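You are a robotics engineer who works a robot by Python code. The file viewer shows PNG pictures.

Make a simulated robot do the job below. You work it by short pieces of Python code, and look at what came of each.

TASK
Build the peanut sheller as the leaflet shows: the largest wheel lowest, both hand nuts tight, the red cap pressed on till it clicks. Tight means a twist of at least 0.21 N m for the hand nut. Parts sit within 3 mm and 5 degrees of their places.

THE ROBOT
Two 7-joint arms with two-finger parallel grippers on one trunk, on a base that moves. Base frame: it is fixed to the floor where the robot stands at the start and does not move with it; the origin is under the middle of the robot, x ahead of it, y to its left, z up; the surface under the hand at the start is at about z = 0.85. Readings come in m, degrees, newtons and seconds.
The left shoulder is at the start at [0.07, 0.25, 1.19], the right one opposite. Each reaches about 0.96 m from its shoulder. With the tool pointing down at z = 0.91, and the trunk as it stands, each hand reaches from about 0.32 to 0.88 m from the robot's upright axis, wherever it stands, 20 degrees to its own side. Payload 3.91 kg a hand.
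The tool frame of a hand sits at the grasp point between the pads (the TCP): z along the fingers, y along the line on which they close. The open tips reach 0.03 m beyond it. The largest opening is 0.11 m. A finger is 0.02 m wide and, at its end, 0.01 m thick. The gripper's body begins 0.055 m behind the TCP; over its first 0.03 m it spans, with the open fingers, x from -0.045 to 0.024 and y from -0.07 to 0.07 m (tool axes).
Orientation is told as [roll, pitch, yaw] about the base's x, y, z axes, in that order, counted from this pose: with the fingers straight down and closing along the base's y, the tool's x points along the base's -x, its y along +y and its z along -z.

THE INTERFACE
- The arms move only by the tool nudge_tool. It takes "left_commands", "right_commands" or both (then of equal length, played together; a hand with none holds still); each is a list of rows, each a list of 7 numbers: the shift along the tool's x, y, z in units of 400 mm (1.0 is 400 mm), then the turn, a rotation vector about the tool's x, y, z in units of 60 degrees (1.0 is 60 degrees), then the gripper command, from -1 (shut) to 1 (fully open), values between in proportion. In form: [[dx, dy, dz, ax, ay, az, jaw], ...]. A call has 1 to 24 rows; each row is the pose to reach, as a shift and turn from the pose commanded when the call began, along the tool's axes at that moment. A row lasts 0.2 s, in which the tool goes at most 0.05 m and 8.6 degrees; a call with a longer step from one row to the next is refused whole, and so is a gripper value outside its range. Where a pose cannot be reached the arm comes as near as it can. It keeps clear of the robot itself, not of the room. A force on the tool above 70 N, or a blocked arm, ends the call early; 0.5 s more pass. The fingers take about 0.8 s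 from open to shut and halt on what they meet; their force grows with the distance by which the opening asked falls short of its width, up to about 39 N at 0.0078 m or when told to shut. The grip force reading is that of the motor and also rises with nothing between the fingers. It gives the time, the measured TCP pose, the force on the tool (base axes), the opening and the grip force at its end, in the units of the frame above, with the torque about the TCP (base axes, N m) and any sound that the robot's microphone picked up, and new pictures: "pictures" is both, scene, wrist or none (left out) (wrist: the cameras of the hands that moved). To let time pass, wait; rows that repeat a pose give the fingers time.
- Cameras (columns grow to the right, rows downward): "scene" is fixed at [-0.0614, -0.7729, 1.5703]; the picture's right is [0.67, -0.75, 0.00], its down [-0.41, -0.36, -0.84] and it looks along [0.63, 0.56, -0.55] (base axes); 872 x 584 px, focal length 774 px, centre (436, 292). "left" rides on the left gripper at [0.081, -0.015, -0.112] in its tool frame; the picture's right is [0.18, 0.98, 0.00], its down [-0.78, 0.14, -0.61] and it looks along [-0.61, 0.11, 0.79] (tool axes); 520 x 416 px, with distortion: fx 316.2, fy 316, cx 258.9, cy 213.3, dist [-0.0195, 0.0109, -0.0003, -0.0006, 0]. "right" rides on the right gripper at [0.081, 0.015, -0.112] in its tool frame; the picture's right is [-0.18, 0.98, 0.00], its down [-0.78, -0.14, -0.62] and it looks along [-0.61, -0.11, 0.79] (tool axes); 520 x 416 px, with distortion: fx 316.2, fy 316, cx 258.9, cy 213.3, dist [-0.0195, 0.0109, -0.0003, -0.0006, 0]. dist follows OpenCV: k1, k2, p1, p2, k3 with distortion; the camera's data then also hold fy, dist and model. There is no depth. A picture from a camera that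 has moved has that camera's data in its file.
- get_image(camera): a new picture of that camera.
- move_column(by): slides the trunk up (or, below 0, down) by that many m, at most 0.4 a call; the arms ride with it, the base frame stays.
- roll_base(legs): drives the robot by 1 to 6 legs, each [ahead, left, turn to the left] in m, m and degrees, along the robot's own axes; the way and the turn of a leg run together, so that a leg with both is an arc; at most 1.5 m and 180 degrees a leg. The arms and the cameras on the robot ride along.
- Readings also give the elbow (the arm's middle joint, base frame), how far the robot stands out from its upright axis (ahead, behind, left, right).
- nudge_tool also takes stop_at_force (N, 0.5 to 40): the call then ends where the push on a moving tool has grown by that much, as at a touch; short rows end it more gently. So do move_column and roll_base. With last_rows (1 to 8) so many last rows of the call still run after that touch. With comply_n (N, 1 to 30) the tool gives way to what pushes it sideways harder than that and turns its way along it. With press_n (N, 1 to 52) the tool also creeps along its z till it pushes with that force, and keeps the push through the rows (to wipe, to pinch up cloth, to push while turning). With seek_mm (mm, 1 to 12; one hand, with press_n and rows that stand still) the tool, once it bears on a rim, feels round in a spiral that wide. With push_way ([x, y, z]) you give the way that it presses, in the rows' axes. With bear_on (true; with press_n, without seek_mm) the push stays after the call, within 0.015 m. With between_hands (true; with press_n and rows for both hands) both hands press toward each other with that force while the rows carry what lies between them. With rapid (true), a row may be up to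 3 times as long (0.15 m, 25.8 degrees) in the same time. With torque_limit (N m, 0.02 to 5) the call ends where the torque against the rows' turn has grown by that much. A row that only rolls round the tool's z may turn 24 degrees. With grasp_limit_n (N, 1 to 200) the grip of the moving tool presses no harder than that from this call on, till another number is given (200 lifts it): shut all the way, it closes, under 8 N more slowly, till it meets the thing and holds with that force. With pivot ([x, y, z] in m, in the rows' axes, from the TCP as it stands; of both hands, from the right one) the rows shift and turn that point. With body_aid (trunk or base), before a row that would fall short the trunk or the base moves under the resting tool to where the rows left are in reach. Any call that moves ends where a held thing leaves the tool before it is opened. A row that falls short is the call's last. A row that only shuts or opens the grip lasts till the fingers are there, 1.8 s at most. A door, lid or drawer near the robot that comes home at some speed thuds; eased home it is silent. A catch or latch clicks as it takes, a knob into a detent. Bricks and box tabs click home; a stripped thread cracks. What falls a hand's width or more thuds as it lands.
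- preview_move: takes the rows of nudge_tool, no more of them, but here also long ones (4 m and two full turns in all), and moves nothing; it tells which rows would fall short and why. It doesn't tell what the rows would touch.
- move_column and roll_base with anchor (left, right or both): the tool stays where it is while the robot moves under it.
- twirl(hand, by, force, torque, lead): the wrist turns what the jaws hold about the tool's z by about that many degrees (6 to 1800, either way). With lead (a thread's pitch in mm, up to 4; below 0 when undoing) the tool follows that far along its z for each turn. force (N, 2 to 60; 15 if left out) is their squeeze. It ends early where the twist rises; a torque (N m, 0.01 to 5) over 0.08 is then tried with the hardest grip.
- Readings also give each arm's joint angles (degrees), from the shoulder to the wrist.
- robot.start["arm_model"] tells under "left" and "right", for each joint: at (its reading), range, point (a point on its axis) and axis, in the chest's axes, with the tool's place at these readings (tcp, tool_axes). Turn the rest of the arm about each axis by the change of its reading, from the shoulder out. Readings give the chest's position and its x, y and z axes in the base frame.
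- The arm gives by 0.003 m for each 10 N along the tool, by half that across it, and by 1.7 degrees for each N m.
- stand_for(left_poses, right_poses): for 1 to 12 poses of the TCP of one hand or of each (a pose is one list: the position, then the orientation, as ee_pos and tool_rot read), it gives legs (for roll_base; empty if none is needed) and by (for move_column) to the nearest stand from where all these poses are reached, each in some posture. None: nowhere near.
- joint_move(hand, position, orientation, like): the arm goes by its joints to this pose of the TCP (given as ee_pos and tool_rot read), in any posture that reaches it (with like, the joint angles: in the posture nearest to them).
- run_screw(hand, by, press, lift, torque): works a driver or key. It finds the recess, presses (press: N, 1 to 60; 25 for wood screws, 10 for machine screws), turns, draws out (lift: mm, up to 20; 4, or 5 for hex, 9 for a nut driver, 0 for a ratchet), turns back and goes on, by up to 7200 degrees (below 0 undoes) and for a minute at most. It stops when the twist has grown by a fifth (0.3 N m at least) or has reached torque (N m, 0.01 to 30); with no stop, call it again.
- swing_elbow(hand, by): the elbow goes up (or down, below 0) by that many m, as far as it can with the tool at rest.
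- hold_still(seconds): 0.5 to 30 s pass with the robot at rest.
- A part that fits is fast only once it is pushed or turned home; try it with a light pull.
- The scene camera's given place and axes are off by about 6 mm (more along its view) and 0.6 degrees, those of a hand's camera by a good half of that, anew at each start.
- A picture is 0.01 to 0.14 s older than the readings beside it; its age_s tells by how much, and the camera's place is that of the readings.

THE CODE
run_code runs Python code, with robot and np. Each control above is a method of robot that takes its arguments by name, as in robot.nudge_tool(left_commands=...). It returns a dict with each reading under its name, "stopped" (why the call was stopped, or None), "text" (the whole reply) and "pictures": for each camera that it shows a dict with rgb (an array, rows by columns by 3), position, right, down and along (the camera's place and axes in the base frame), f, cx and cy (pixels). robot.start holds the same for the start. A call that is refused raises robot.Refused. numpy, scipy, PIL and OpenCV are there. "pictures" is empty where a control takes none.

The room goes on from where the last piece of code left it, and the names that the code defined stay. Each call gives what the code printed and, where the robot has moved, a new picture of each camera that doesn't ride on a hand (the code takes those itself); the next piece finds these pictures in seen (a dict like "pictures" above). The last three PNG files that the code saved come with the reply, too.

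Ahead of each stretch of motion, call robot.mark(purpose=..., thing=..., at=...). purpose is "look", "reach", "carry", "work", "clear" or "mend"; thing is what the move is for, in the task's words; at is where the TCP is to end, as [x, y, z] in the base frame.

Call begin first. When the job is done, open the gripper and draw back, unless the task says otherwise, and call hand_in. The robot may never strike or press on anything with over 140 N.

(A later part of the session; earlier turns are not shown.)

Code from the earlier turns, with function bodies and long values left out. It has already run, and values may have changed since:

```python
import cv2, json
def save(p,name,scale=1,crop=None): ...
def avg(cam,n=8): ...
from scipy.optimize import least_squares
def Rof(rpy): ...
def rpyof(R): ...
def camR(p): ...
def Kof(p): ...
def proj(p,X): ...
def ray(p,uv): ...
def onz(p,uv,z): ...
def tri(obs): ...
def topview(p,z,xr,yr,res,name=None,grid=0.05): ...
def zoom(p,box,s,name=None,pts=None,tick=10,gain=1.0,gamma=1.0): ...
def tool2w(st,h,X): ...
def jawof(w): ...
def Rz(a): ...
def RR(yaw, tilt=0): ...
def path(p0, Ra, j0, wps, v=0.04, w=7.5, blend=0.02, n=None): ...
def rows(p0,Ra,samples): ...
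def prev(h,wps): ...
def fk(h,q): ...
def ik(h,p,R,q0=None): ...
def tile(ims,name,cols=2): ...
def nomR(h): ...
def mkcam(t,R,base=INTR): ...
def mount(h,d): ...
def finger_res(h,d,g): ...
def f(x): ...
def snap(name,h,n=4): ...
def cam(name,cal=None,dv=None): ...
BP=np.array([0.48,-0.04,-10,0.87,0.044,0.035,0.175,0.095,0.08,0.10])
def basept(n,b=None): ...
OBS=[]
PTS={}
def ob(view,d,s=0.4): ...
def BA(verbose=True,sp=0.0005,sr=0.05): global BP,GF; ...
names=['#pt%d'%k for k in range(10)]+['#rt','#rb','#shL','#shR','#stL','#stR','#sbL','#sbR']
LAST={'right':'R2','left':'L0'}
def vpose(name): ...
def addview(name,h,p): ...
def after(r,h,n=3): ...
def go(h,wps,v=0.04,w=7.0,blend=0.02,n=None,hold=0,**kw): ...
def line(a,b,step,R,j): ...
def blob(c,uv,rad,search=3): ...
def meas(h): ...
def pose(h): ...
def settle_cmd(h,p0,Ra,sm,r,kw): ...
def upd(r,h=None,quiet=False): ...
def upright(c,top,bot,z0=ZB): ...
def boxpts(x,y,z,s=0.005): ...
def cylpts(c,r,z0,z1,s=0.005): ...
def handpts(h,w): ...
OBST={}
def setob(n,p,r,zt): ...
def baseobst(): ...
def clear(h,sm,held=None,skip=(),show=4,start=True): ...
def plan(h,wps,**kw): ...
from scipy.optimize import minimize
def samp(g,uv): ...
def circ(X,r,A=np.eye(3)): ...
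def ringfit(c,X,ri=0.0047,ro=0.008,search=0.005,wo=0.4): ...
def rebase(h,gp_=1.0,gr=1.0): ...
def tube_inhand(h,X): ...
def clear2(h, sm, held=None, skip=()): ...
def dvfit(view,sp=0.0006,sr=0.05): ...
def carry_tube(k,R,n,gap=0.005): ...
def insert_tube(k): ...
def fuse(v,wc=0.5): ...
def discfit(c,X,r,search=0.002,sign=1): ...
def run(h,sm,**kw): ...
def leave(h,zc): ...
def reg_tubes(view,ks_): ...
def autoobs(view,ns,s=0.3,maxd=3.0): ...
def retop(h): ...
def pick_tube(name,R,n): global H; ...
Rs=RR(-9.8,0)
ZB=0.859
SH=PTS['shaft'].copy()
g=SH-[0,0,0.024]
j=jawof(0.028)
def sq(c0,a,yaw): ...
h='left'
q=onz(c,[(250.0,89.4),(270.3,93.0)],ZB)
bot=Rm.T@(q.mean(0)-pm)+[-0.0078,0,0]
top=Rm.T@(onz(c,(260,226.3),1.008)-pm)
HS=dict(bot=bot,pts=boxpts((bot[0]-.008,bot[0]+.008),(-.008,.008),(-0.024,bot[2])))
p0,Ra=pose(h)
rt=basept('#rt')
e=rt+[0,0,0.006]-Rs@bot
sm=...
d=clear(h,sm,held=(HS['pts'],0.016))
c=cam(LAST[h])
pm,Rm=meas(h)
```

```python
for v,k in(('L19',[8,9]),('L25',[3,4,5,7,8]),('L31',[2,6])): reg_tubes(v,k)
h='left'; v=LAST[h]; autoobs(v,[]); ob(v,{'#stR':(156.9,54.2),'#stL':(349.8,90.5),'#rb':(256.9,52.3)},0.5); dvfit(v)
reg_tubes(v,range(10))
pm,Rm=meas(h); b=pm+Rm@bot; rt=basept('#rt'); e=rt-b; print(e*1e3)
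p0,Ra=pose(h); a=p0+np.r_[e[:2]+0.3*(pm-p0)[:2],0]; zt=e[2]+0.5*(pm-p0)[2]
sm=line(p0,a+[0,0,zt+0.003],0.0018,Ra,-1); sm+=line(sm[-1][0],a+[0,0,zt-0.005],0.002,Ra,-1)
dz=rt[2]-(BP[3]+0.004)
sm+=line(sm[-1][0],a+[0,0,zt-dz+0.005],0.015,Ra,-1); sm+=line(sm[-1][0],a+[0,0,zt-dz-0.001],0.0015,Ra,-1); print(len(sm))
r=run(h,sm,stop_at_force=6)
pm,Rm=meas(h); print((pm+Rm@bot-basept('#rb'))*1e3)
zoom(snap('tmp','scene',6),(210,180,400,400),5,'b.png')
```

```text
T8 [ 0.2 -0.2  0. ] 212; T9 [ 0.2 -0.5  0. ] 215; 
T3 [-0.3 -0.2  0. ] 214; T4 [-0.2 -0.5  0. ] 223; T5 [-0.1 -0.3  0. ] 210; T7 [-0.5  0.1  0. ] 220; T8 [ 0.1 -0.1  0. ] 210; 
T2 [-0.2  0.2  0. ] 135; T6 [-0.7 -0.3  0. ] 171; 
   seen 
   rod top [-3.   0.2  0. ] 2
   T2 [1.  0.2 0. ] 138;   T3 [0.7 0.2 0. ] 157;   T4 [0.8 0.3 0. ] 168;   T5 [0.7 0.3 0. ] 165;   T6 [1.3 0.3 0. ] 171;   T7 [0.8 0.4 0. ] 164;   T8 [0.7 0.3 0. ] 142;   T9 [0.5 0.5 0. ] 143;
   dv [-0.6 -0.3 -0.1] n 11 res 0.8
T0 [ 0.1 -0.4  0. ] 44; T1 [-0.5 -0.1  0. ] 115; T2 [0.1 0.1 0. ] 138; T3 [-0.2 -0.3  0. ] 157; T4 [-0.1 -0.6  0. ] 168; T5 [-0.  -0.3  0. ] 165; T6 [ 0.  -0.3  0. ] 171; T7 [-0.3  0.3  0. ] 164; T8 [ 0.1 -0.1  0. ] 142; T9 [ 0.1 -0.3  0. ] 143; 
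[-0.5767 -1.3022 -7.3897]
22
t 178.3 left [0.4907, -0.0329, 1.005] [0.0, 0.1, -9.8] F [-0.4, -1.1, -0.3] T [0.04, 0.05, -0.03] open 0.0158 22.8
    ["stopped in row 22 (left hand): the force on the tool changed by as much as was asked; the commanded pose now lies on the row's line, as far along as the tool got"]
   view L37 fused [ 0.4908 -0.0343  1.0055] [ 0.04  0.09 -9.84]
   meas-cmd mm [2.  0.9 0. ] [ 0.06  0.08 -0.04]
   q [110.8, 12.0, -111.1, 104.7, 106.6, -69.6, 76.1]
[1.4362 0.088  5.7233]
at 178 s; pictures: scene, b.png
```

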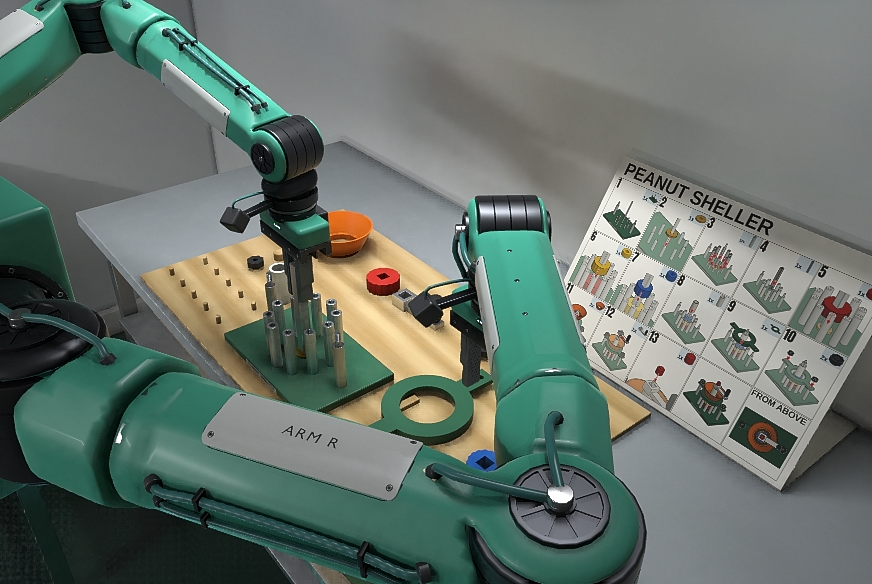

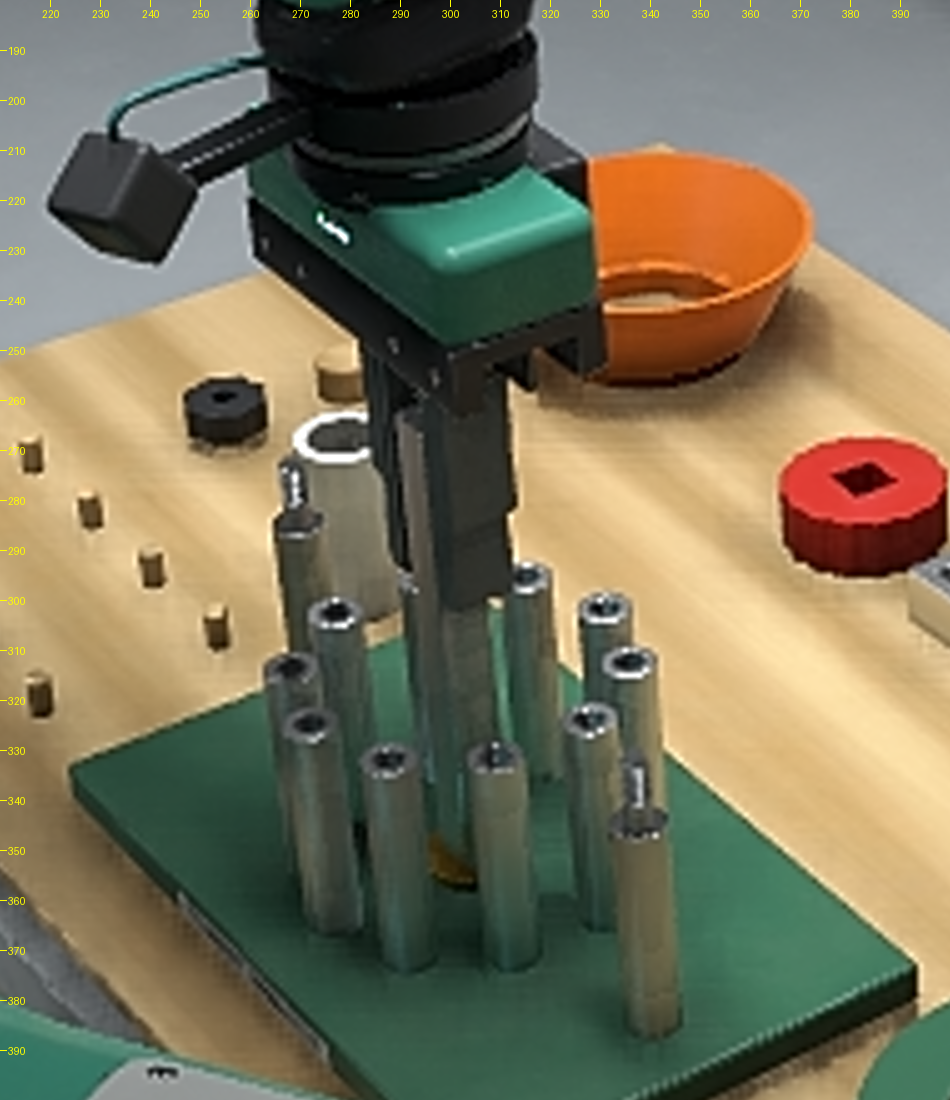

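```python
def patch(c,X,half,res=0.00012,gamma=0.7):
    cc=dict(c); cc['rgb']=255*np.clip(c['rgb']/255,0,1)**gamma
    return topview(cc,X[2],(X[0]-half,X[0]+half),(X[1]-half,X[1]+half),res,grid=0.01)
def sqpts(X,a,yaw,n=7,span=0.32):
    t=np.linspace(-span,span,n)*a; out=[]
    for k in range(4):
        Rk=Rz(yaw+90*k); out.append((np.asarray(X)+np.c_[np.full(n,a/2),t,0*t]@Rk.T,Rk[:,0]))
    return out
def sqfit(c,X,a,yaw,chan=None,sign=1,fixa=False,search=0.003,ysearch=10,e=0.0006):
    # square hole (sign=1: outside brighter in chan)
    g=(c['rgb']@np.array(chan if chan is not None else [1/3]*3)); X=np.array(X,float)
    def sc(d):
        s=0
        for P,nv in sqpts(X+[d[0],d[1],0],a if fixa else d[3],d[2]):
            s+=(samp(g,proj(c,P+nv*e))-samp(g,proj(c,P-nv*e))).mean()
        return -sign*s/4
    gs_=np.arange(-search,search+1e-9,0.001)
    d0=np.array(min(((x,y,w,a) for x in gs_ for y in gs_ for w in yaw+np.arange(-ysearch,ysearch+.1,5)),key=sc))
    s=minimize(sc,d0,method='Nelder-Mead',options=dict(xatol=1e-5,fatol=1e-3,initial_simplex=d0+np.r_[np.zeros((1,4)),np.diag([4e-4,4e-4,2,4e-4])]))
    return X+[s.x[0],s.x[1],0],s.x[2],s.x[3],-s.fun
def rim(c,X,r0,chan,nr=16):
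    g=c['rgb']@np.array(chan); A=np.radians(np.arange(0,360,2.0)); rr=np.arange(r0-0.004,r0+0.004,0.0001); out=[]
    for a in A:
        v=samp(g,proj(c,X+np.c_[rr*np.cos(a),rr*np.sin(a),0*rr])); d=v[:-8]-v[8:]; out.append(rr[np.argmax(d)+4])
    out=np.array(out); B=np.c_[np.ones_like(A),np.cos(A),np.sin(A),np.cos(nr*A),np.sin(nr*A)]
    s=least_squares(lambda k:B@k-out,[r0,0,0,0,0],loss='cauchy',f_scale=0.0003).x
    return dict(r=round(s[0]*1e3,2),off=(s[1:3]*1e3).round(2),amp=round(np.hypot(s[3],s[4])*1e3,2),peak=round(np.degrees(np.arctan2(s[4],s[3]))/nr,1))
PTS['yellow']=tri([(cam('R0'),(215.3,206.8)),(snap('tmp','scene',1) and cam('R0'),(215.3,206.8))])[0] if False else onz(cam('R0'),(215.3,206.8),0.8807)
CH={'red':[1,-1,0],'yellow':[0.5,0.5,-1],'blue':[-1,0,1]}
for n,v,r0 in(('red','L34',.0275),('red','L31',.0275),('yellow','R0',.025),('blue','R10',.0225)):
    c=cam(v); f=sqfit(c,PTS[n],0.0168,0,CH[n],ysearch=45); print(n,v,f,rim(c,f[0],r0,CH[n]))
tile([patch(cam('L34'),PTS['red'],0.035),patch(cam('R0'),PTS['yellow'],0.035),patch(cam('R10'),PTS['blue'],0.035),patch(cam('L34'),PTS['crank'],0.035)],'a.png')
```

```text
red L34 (array([0.7104, 0.0255, 0.8807]), np.float64(-12.05448447745429), np.float64(0.016527143699460366), np.float64(32.20752351424079)) {'r': np.float64(28.28), 'off': array([-0.28,  0.16]), 'amp': np.float64(0.4), 'peak': np.float64(10.5)}
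red L31 (array([0.7099, 0.0261, 0.8807]), np.float64(-12.153839855704266), np.float64(0.01691021408259141), np.float64(34.975536957964394)) {'r': np.float64(28.25), 'off': array([-0.18, -0.02]), 'amp': np.float64(0.49), 'peak': np.float64(10.2)}
yellow R0 (array([ 0.682 , -0.2897,  0.8807]), np.float64(41.080199442154566), np.float64(0.016270334820453956), np.float64(31.380677128877487)) {'r': np.float64(25.45), 'off': array([-0.33,  0.14]), 'amp': np.float64(0.22), 'peak': np.float64(-2.3)}
blue R10 (array([ 0.4865, -0.373 ,  0.8806]), np.float64(-6.398151867572686), np.float64(0.0167830974037436), np.float64(45.755129098965384)) {'r': np.float64(22.56), 'off': array([-0.4 ,  0.09]), 'amp': np.float64(0.44), 'peak': np.float64(-6.8)}
at 178 s; pictures: a.png
```

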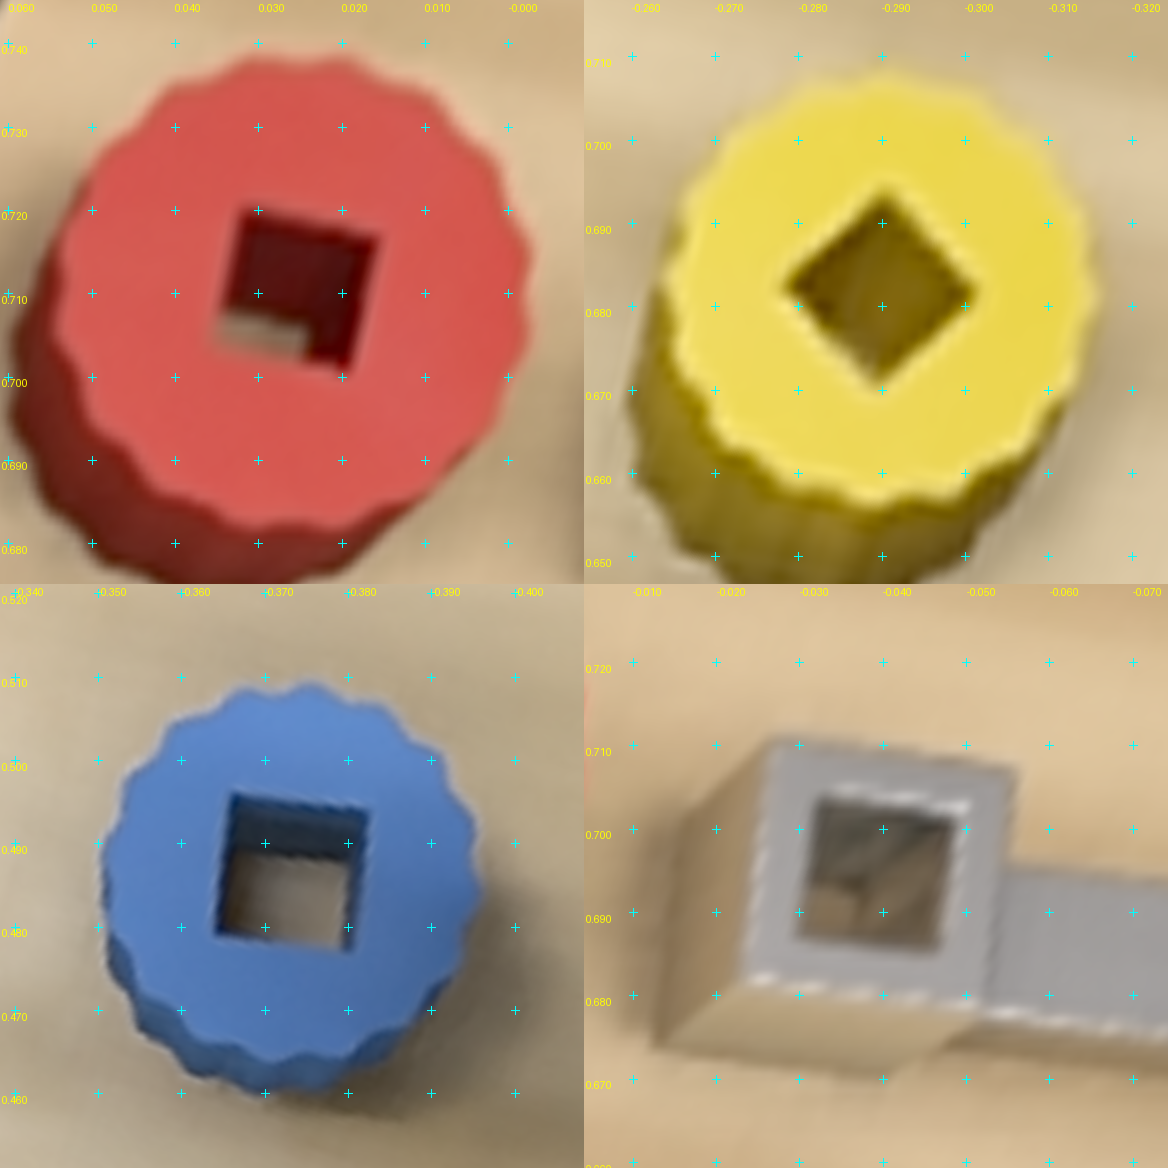

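```python
h='left'; rebase(h,0.6,0.5); p0,Ra=pose(h); pm,Rm=meas(h)
SHAFT=dict(top=pm+Rm@top,yaw=rpyof(Rm)[2]); print(SHAFT)
setob('shaft',basept('#rb'),0.0115,1.030); setob('shaftpeg',SH,0.004,0.905); setob('crankhub',PTS['crank'],0.02,0.88); setob('crankgrip',(0.683,-0.113),0.008,0.918)
setob('red',PTS['red'],0.029,0.881)
W=np.array([0.7102,0.0258,0.8807]); Rr=RR(-12.1+11.25,0); g=W+[0,0,0.03-0.010]
j1=jawof(0.032); j2=jawof(0.072)
sm=[(p0,Ra,j1)]+path(p0,Ra,j1,[(p0+[0,0,0.085],Ra),(np.r_[0.5*(p0+g)[:2],1.07],Rr,j2),(g+[0,0,0.07],Rr),(g+[0,0,0.036],Rr)],v=0.04,blend=0.03)+line(g+[0,0,0.036],g+[0,0,0.022],0.005,Rr,j2)
d=clear(h,sm); assert d>0.003
robot.mark(purpose='reach',thing='red wheel',at=list(map(float,g)))
r=run(h,sm)
c=cam(LAST[h]); f=sqfit(c,W,0.0168,-12,CH['red']); print(f,rim(c,f[0],0.0283,CH['red']))
zoom(c,(0,0,520,300),2.7,'a.png',tick=20)
zoom(snap('S5','scene',6),(240,230,360,400),6,'b.png',pts=proj(cam('S5'),sq(SHAFT['top'],0.0145,SHAFT['yaw'])))
```

```text
{'top': array([ 0.4899, -0.0342,  1.0294]), 'yaw': np.float64(-9.840351782732823)}
   clear: [('shaft', 'finger', np.float64(4.4), 0.0), ('rod', 'finger', np.float64(12.3), 0.0), ('crankhub', 'finger', np.float64(12.7), 0.98), ('red', 'finger', np.float64(13.5), 0.98)]
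t 182.4 left [0.7086, 0.0255, 0.9215] [-0.2, -0.1, -0.7] F [-0.2, -1.2, 0.4] T [0.02, 0.02, 0.03] open 0.0718 0.1
   view L38 fused [0.7086 0.0243 0.9219] [-0.16 -0.07 -0.78]
   meas-cmd mm [-1.6 -1.5 -0.8] [-0.16 -0.07  0.07]
   q [96.1, 8.6, -114.0, 63.5, 106.2, -72.0, 50.4]
(array([0.7074, 0.024 , 0.8807]), np.float64(-12.403242409976906), np.float64(0.012053190456916153), np.float64(13.209758872010186)) {'r': np.float64(28.05), 'off': array([2.37, 1.72]), 'amp': np.float64(0.27), 'peak': np.float64(8.3)}
at 182 s; pictures: scene, a.png, b.png
```

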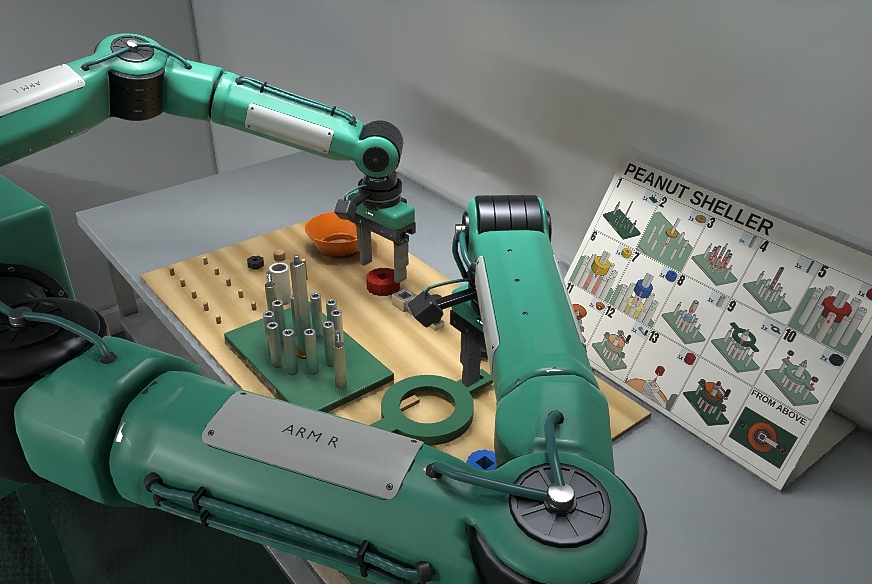

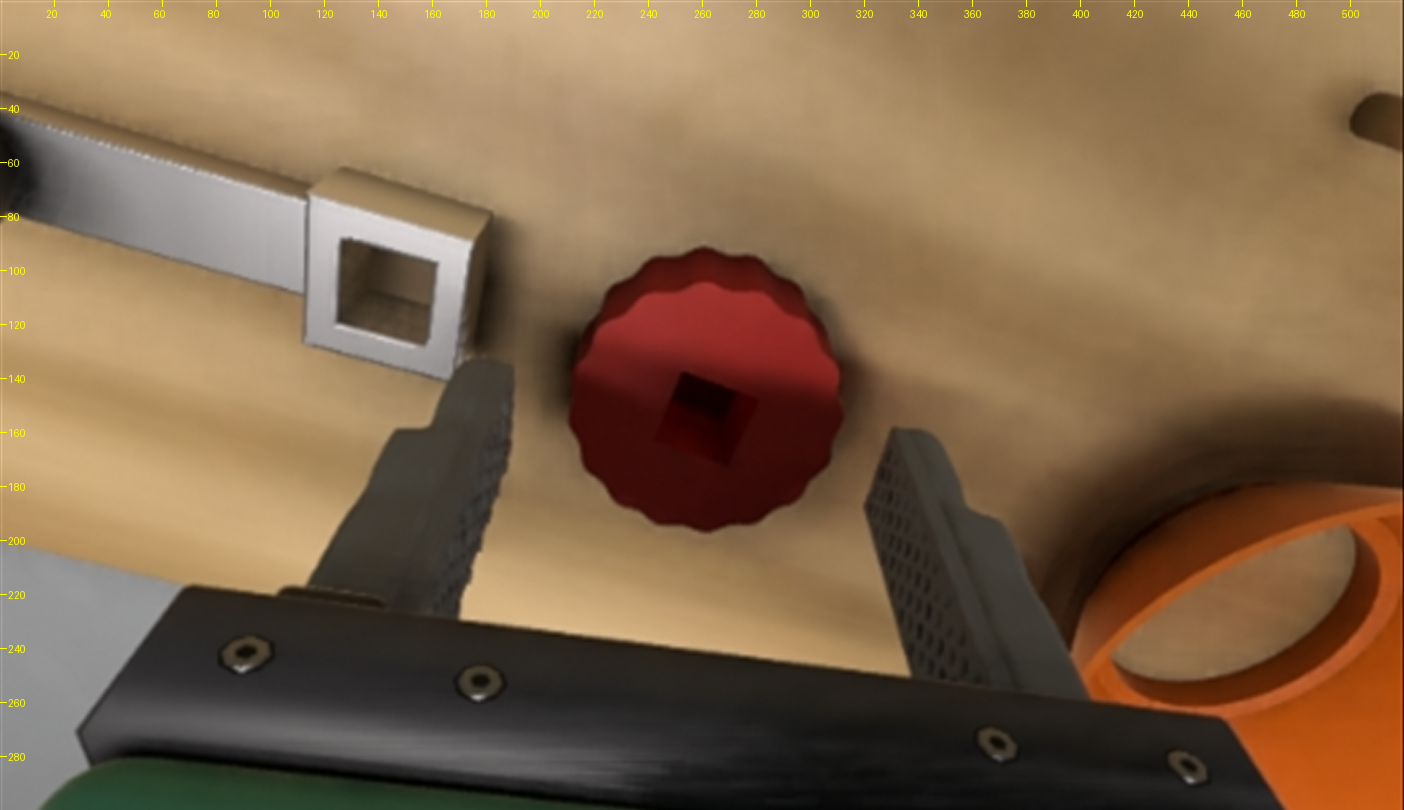

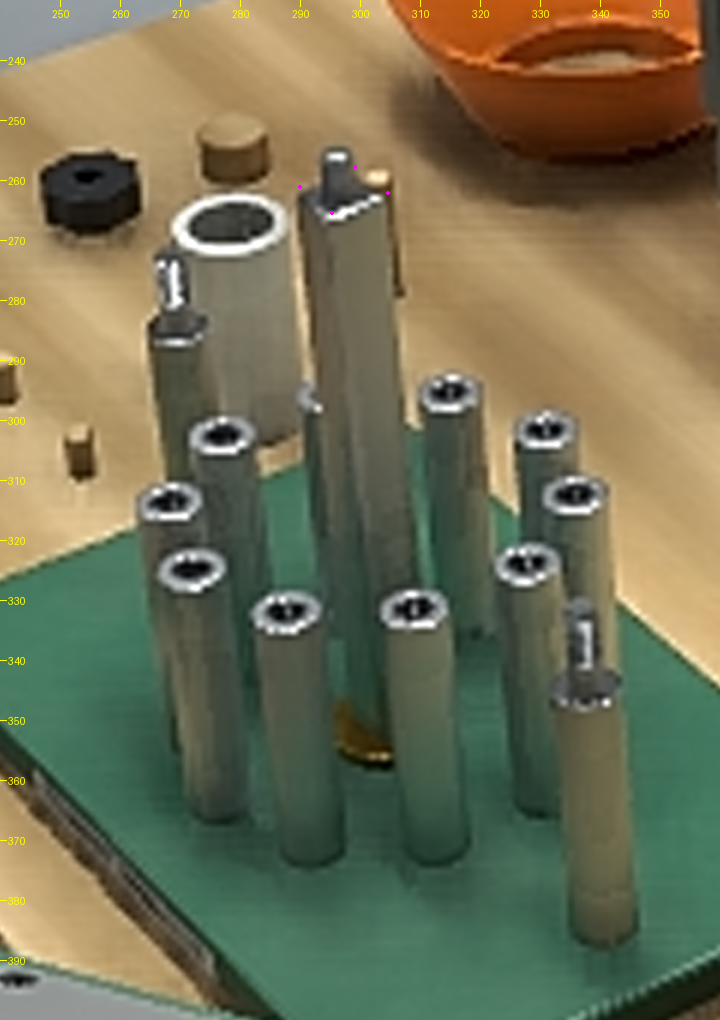

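```python
def chroma(c,col):
    I=c['rgb']+3.0; n=I/I.sum(2,keepdims=True)
    return {'red':n[...,0]-n[...,1],'blue':n[...,2]-n[...,0],'yellow':n[...,0]+n[...,1]-3*n[...,2]}[col]*255
def wheelfit(c,X,r0,yaw,col,hgt=0.0215,A=np.eye(3),skip=0,name=None):
    # ribbed outline: top rim on the far side, bottom rim on the near side. A: frame of the wheel
    g=chroma(c,col); g2=cv2.GaussianBlur(g.astype(np.float32),(0,0),0.6); X=np.array(X,float)
    v=A.T@(X-c['position']); va=np.arctan2(v[1],v[0]); a=np.radians(np.arange(0,360,1.5)); cs=np.cos(a-va); sel=np.abs(cs)>max(skip,0.3)
    if skip: sel&=True
    a=a[sel]; near=cs[sel]<0
    def pts(d,e):
        r=d[3]+0.0005*np.cos(16*(a-np.radians(d[2])))+e
        return X+np.c_[d[0]+r*np.cos(a),d[1]+r*np.sin(a),np.where(near,-d[4],0)]@A.T
    def sc(d): return -(samp(g2,proj(c,pts(d,-0.0005)))-samp(g2,proj(c,pts(d,0.0005)))).mean()
    gs_=np.arange(-0.003,0.00301,0.001); d0=np.array(min(((x,y,w,r0,hgt) for x in gs_ for y in gs_ for w in yaw+np.arange(-8,8.1,4)),key=sc))
    s=minimize(lambda d:sc(np.r_[d,hgt]),d0[:4],method='Nelder-Mead',options=dict(xatol=1e-5,fatol=1e-3,initial_simplex=d0[:4]+np.r_[np.zeros((1,4)),np.diag([4e-4,4e-4,2,3e-4])])); d=np.r_[s.x,hgt]
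    Y=X+A@[d[0],d[1],0]
    if name:
        u=proj(c,Y)[0]; zoom(c,(u[0]-80,u[1]-85,u[0]+80,u[1]+70),7,name,pts=np.r_[proj(c,pts(d,0))[::2],proj(c,Y+(sq([0,0,0],0.0168,d[2]))@A.T)],gamma=0.55)
    print('   wheel',Y,'yaw %.1f r %.2f score %.0f'%(d[2],d[3]*1e3,-s.fun)); return Y,d[2]
Y,yw=wheelfit(cam(LAST['left']),W,0.0283,-12,'red')
h='left'; rebase(h,0.5,0.5); p0,Ra=pose(h); g=Y*[1,1,0]+[0,0,0.8807+0.02]; Rr=RR(yw+11.25,0)
sm=line(p0,g+[0,0,0.008],0.005,Rr,jawof(0.068))+line(g+[0,0,0.008],g,0.003,Rr,jawof(0.066))+[(g,Rr,-1.0)]
r=run(h,sm,grasp_limit_n=25)
Y,yw=wheelfit(cam(LAST[h]),W,0.0283,yw,'red',name='a.png',skip=0.55)
```

```text
wheel [0.7101 0.0258 0.8807] yaw -12.3 r 27.92 score 60
t 184.9 left [0.709, 0.0259, 0.8998] [-0.1, 0.2, -1.1] F [0.1, 0.2, 0.9] T [0.0, 0.02, -0.02] open 0.0567 21.8
   view L39 fused [0.7091 0.0252 0.9001] [ 0.02  0.17 -1.12]
   meas-cmd mm [-1.  -0.6 -0.6] [ 0.02  0.17 -0.02]
   q [94.1, 8.2, -114.1, 62.3, 105.1, -71.2, 49.7]
   wheel [0.7089 0.0252 0.8807] yaw -12.0 r 27.80 score 66
at 185 s; pictures: scene, a.png
```

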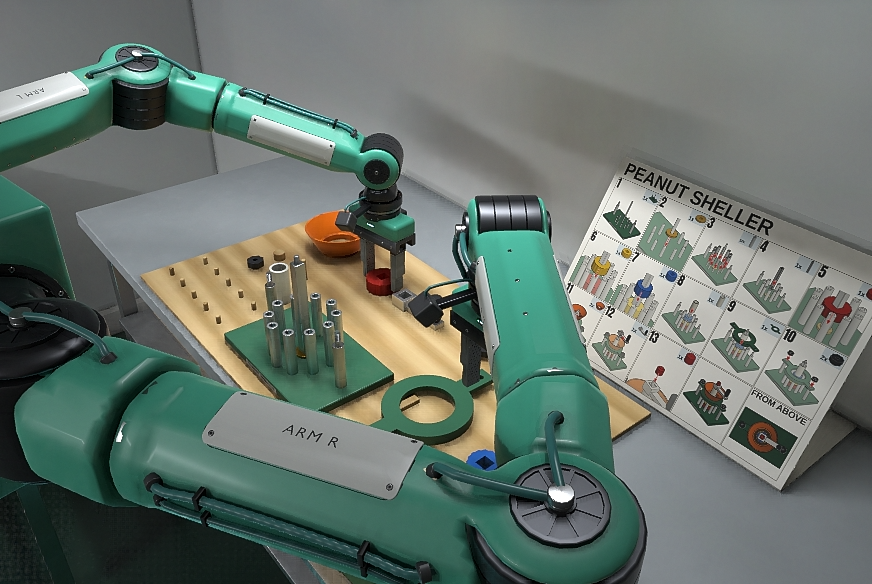

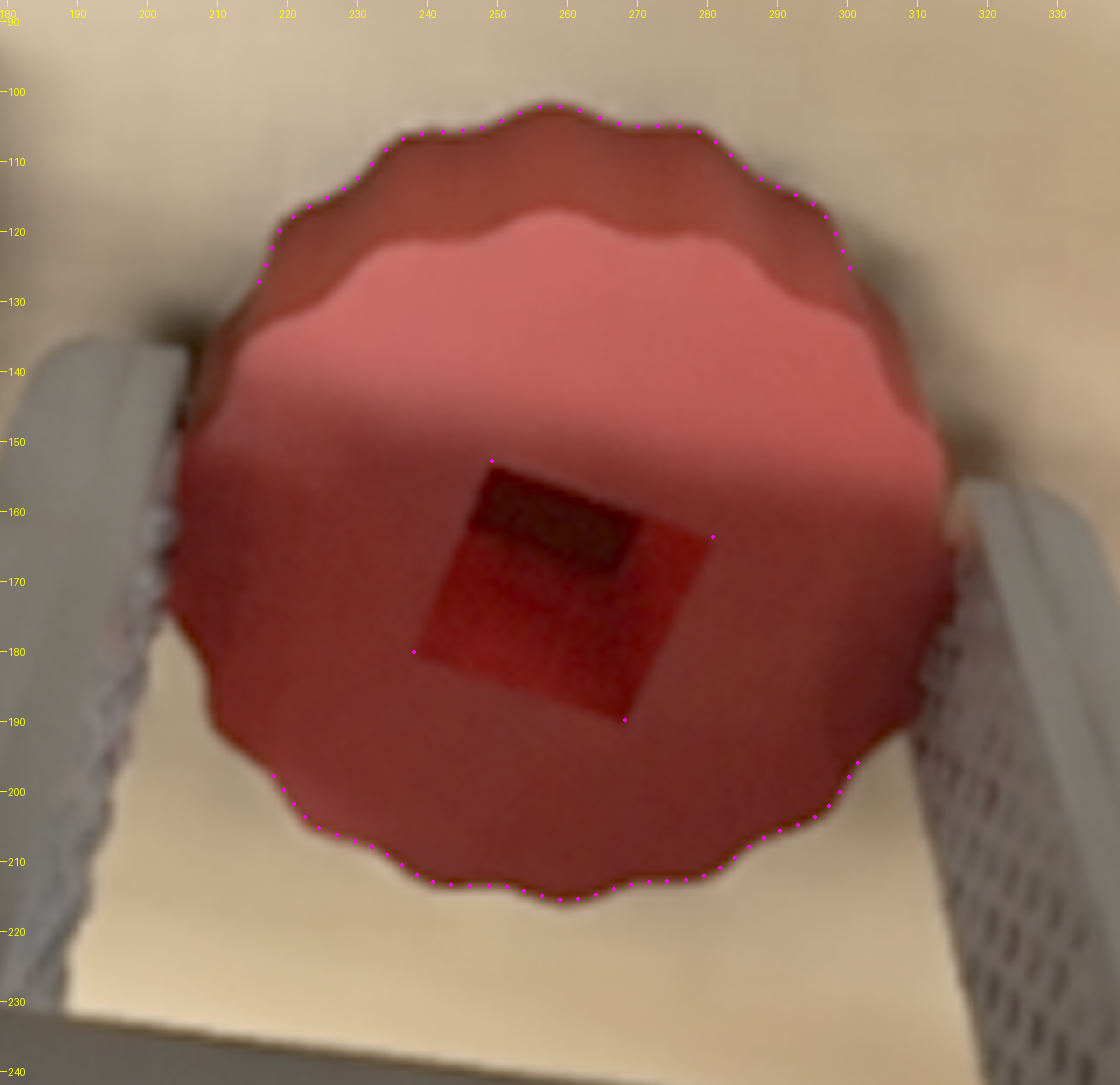

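```python
def wheel_held(h,Y,yw,r,hgt=0.0215):
    pm,Rm=meas(h); top=Rm.T@(Y-pm); A=Rm.T@Rz(yw); print('   in hand',(top*1e3).round(1),'yaw rel %.1f'%(yw-rpyof(Rm)[2]))
    return dict(top=top,A=A,bot=top+A@[0,0,-hgt],rel=yw-rpyof(Rm)[2],r=r,pts=np.r_[cylpts((0,0),r,-hgt,0),cylpts((0,0),r*.7,-hgt,-hgt+1e-4),cylpts((0,0),r*.45,-hgt,-hgt+1e-4)]@A.T+top)
h='left'; HW=wheel_held(h,Y,yw,0.029); del OBST['red']
Rp=RR(SHAFT['yaw']-HW['rel'],0); p0,Ra=pose(h); st_=SHAFT['top']
e=st_-Rp@HW['bot']; d_=(p0-e)*[1,1,0]; d_/=np.linalg.norm(d_); stop=e+d_*0.05+[0,0,0.022]
sm=plan(h,[(p0+[0,0,0.08],Ra),(np.r_[(e+d_*0.12)[:2],stop[2]],Rp),(stop+d_*0.012,Rp)],v=0.035,blend=0.04)+line(stop+d_*0.012,stop,0.004,Rp,-1)
d=clear(h,sm,held=(HW['pts'],0.057)); assert d>0.004
robot.mark(purpose='carry',thing='red wheel onto the shaft',at=list(map(float,e-[0,0,0.08])))
r=run(h,sm)
c=cam(LAST[h]); u=proj(c,st_)[0]
zoom(c,(u[0]-60,max(0,u[1]-60),u[0]+60,u[1]+50),10,'a.png',pts=proj(c,np.r_[sq(st_,0.0158,SHAFT['yaw']),[basept('#rt')]]),gamma=0.8)
zoom(c,(0,0,520,300),2.7,'b.png',tick=20,pts=proj(c,[basept(n) for n in names]))
```

```text
in hand [ 0.2 -0.  19.4] yaw rel -10.8
   clear: [('crankhub', 'finger', np.float64(6.5), 0.0), ('crankhub', 'held', np.float64(17.7), 0.0), ('rod', 'held', np.float64(22.5), 0.97), ('shaft', 'held', np.float64(23.9), 0.97)]
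t 187.7 left [0.539, -0.0194, 1.0923] [0.1, -0.2, 0.9] F [0.5, 0.4, -1.2] T [-0.01, 0.0, -0.02] open 0.0567 22.2
   view L40 fused [ 0.5391 -0.0206  1.0928] [ 0.09 -0.24  0.88]
   meas-cmd mm [0.9 0.4 0.6] [ 0.09 -0.24 -0.13]
   q [116.0, 14.3, -107.0, 96.2, 114.0, -78.1, 76.5]
at 188 s; pictures: scene, a.png, b.png
```

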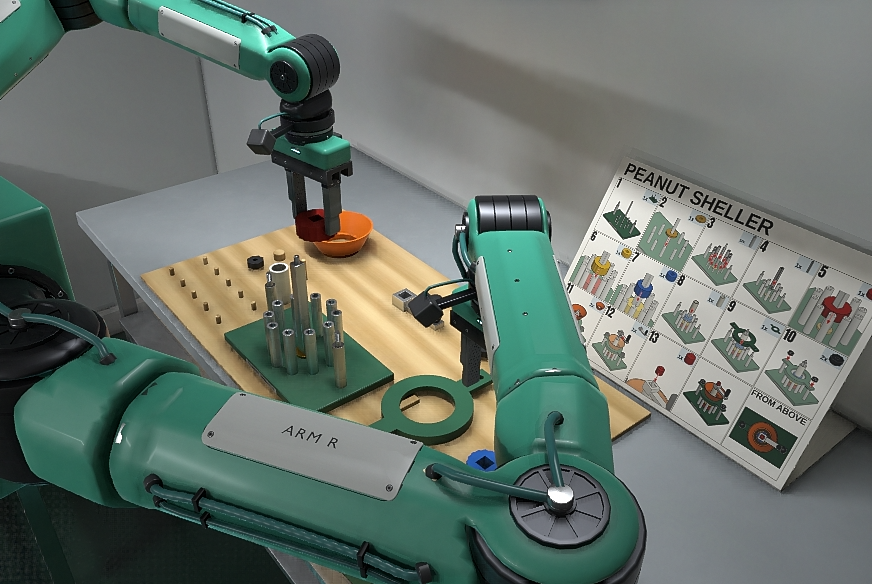

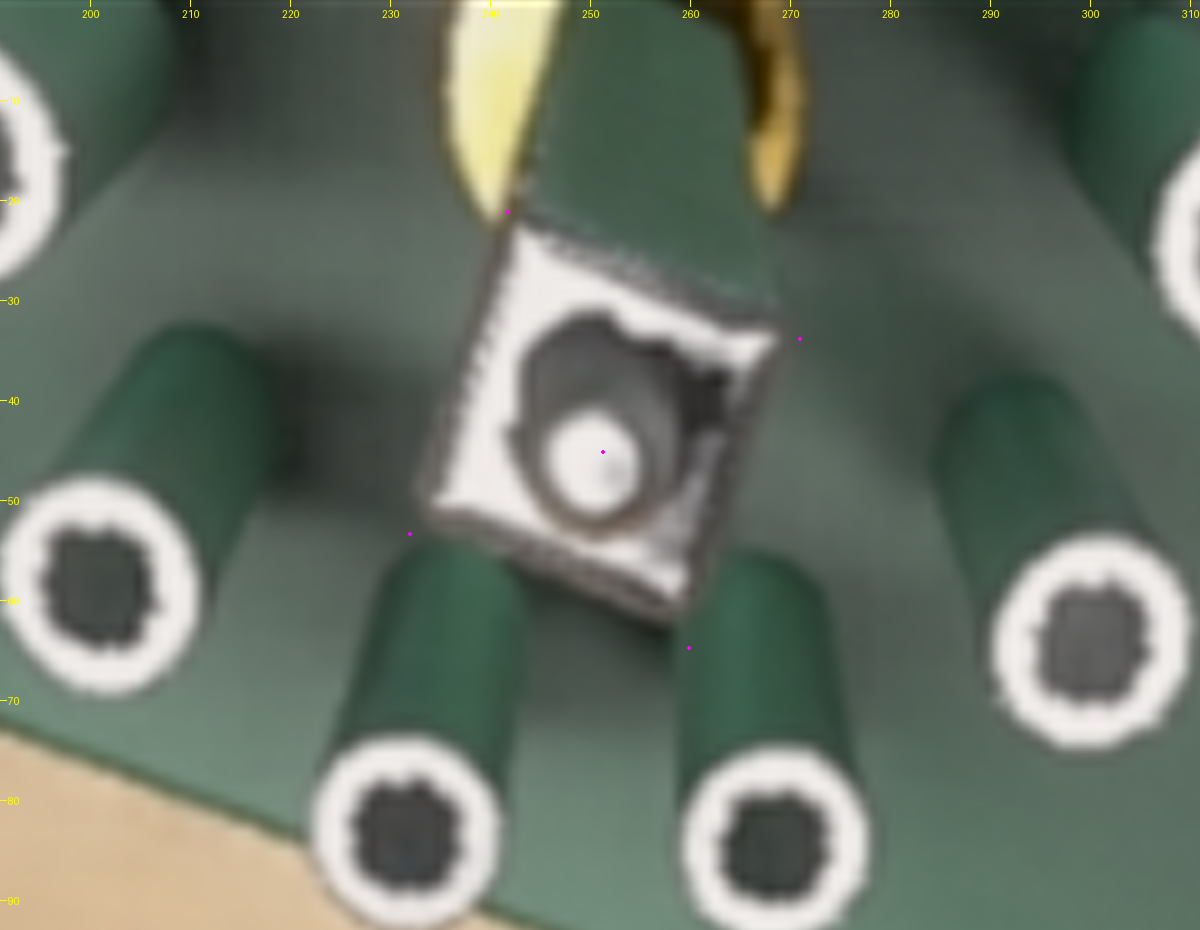

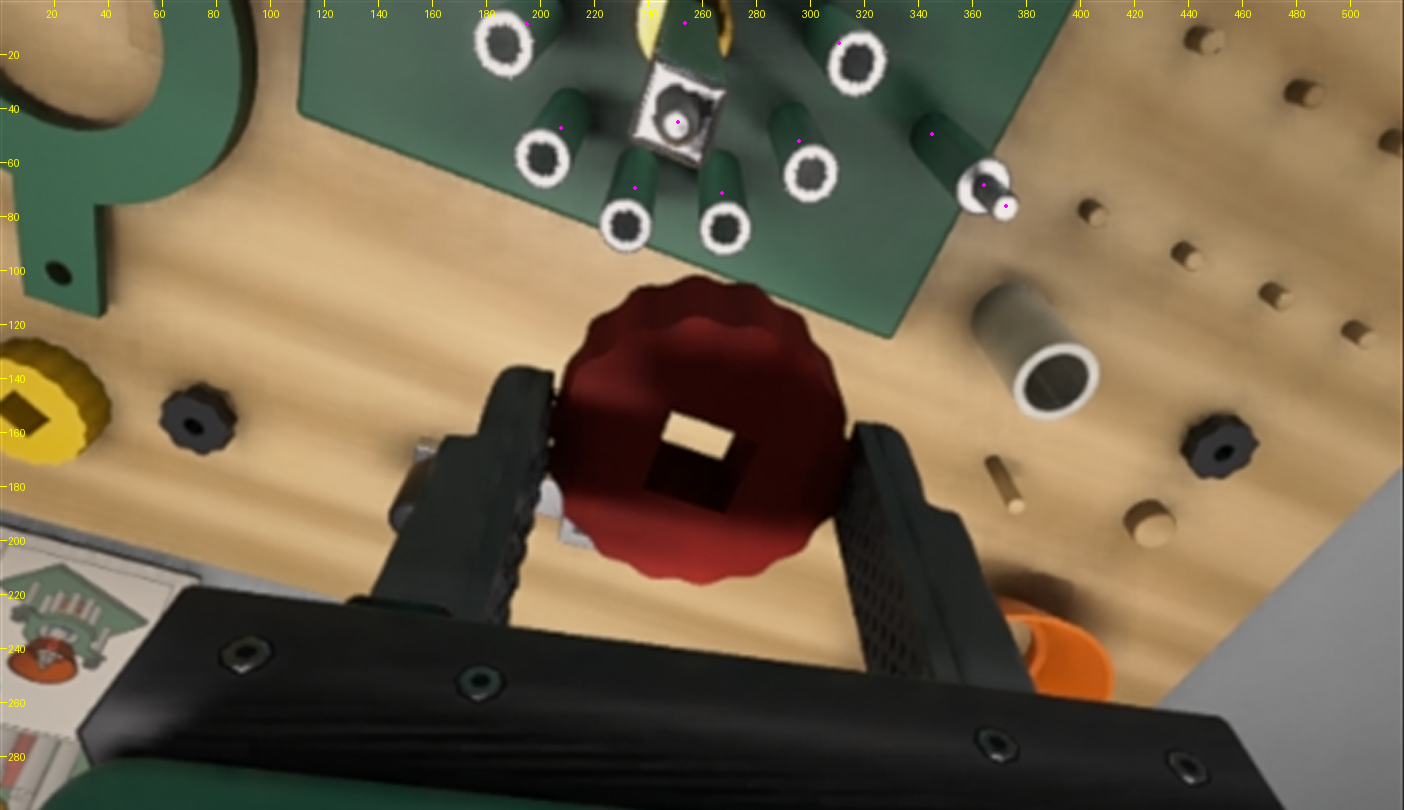

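```python
def regall(view):
    c=cam(view)
    for k in range(10):
        n='T%d'%k
        if n not in PTS:
            X=basept('#pb%d'%k)+[0,0,0.069]; Y,u,q=ringfit(c,X,search=0.002)
            if q>110: PTS[n]=Y; print(n,'new',((Y-X)*1e3).round(1))
def corners(c,uv,z):
    q=onz(c,uv,z); ang=[(np.degrees(np.arctan2(*(q[i]-q[i-1])[1::-1]))+45)%90-45 for i in range(4)]
    print('   square',q.mean(0),(np.linalg.norm(q-np.roll(q,1,0),axis=1)*1e3).round(1),np.round(ang,1)); return q.mean(0),float(np.mean(ang))
h='left'; v=LAST[h]; autoobs(v,[]); ob(v,{'#rt':(250.1,46.2),'#stL':(372.2,76.5)},0.5); dvfit(v); regall(v)
c=cam(v); a1=corners(c,[(242.2,20.3),(269.3,31.8),(258.8,62.8),(232.6,50.7)],1.028); a2=corners(c,[(242.7,22),(268.5,33.5),(258.7,60.3),(234,50)],1.029)
print(onz(c,(250.1,46.2),basept('#rt')[2]),basept('#rt'))
SHAFT=dict(top=np.r_[(a1[0]+a2[0])[:2]/2,1.029],yaw=(a1[1]+a2[1])/2); print(SHAFT)
pm,Rm=meas(h); Y2,yw2=wheelfit(c,pm+Rm@HW['top'],0.0279,0,'red',A=Rm@HW['A'],skip=0.55); print((Rm.T@(Y2-pm)-HW['top'])*1e3)
```

```text
seen 
   rod top [ 0.6 -0.4  0. ] 110
   T2 [ 0.8 -0.2  0. ] 168;   T3 [ 0.7 -0.1  0. ] 191;   T8 [ 0.8 -0.2  0. ] 168;   T9 [ 0.8 -0.4  0. ] 175;
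   dv [-0.5  0.3 -0.2] n 6 res 0.5
T0 new [ 0.5 -0.4  0. ]
T1 new [-0.1  0.1  0. ]
   square [ 0.4888 -0.0343  1.028 ] [15.  14.6 15.8 15.1] [-10.6  -9.3  -8.9 -12.2]
   square [ 0.4886 -0.0342  1.029 ] [13.7 14.  13.7 13.9] [-10.2 -10.3 -10.4 -10.1]
[ 0.4888 -0.0344  1.0388] [ 0.4889 -0.0343  1.0388]
{'top': array([ 0.4887, -0.0342,  1.029 ]), 'yaw': -10.240889954368814}
   wheel [ 0.5387 -0.0204  1.0733] yaw -0.3 r 27.80 score 60
[-0.1873 -0.0337 -0.0006]
at 188 s; pictures: none, as the robot has not moved
```

```python
HW['top']=HW['top']+[-0.0002,0,0]; HW['bot']=HW['bot']+[-0.0002,0,0]; HW['rel']-=0.2
def over_shaft(h,gap=0.0025):
    rebase(h,0.5,0.6); Rp=RR(SHAFT['yaw']-HW['rel'],0); e=SHAFT['top']-Rp@HW['bot']; p0,Ra=pose(h)
    sm=plan(h,[(e+[0,0,0.022],Rp),(e+[0,0,0.014],Rp)],v=0.02,blend=0.006)+line(e+[0,0,0.014],e+[0,0,gap],0.003,Rp,-1)
    r=run(h,sm); autoobs(LAST[h],[]); dvfit(LAST[h])
    c=cam(LAST[h]); pm,Rm=meas(h); b=pm+Rm@HW['bot']; print('   offset',((SHAFT['top']-b)*1e3).round(1),'yaw',round(SHAFT['yaw']-rpyof(Rm)[2]-HW['rel'],1))
    u=proj(c,pm+Rm@HW['top'])[0]
    zoom(c,(u[0]-35,u[1]-35,u[0]+35,u[1]+35),14,'a.png',pts=proj(c,np.r_[sq(SHAFT['top'],0.0138,SHAFT['yaw']),[basept('#rt')]]),gamma=0.5)
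    zoom(c,(100,0,420,240),4,'b.png',tick=20,pts=proj(c,[basept(n) for n in names]),gamma=0.8)
over_shaft('left')
```

```text
t 189.6 left [0.4883, -0.0328, 1.072] [-0.2, 0.2, 0.9] F [0.6, 0.3, -1.0] T [-0.02, -0.02, 0.0] open 0.0567 22.2
   view L41 fused [ 0.4886 -0.0332  1.0724] [-0.15  0.2   0.87]
   meas-cmd mm [0.  1.  0.1] [-0.15  0.2   0.07]
   q [116.7, 13.2, -107.8, 103.9, 113.5, -73.8, 84.1]
   seen 
   rod top [ 2.5 -4.2  0. ] 66
   T3 [0.3 1.1 0. ] 185;   T4 [0.2 1.1 0. ] 196;   T5 [0.1 1.1 0. ] 192;   T6 [0.1 1.1 0. ] 194;   T7 [0.1 0.8 0. ] 192;   T8 [0.3 0.9 0. ] 178;
   dv [-0.1 -0.9 -0.2] n 6 res 0.3
   offset [ 0.2  0.  -2.4] yaw -0.1
at 190 s; pictures: scene, a.png, b.png
```

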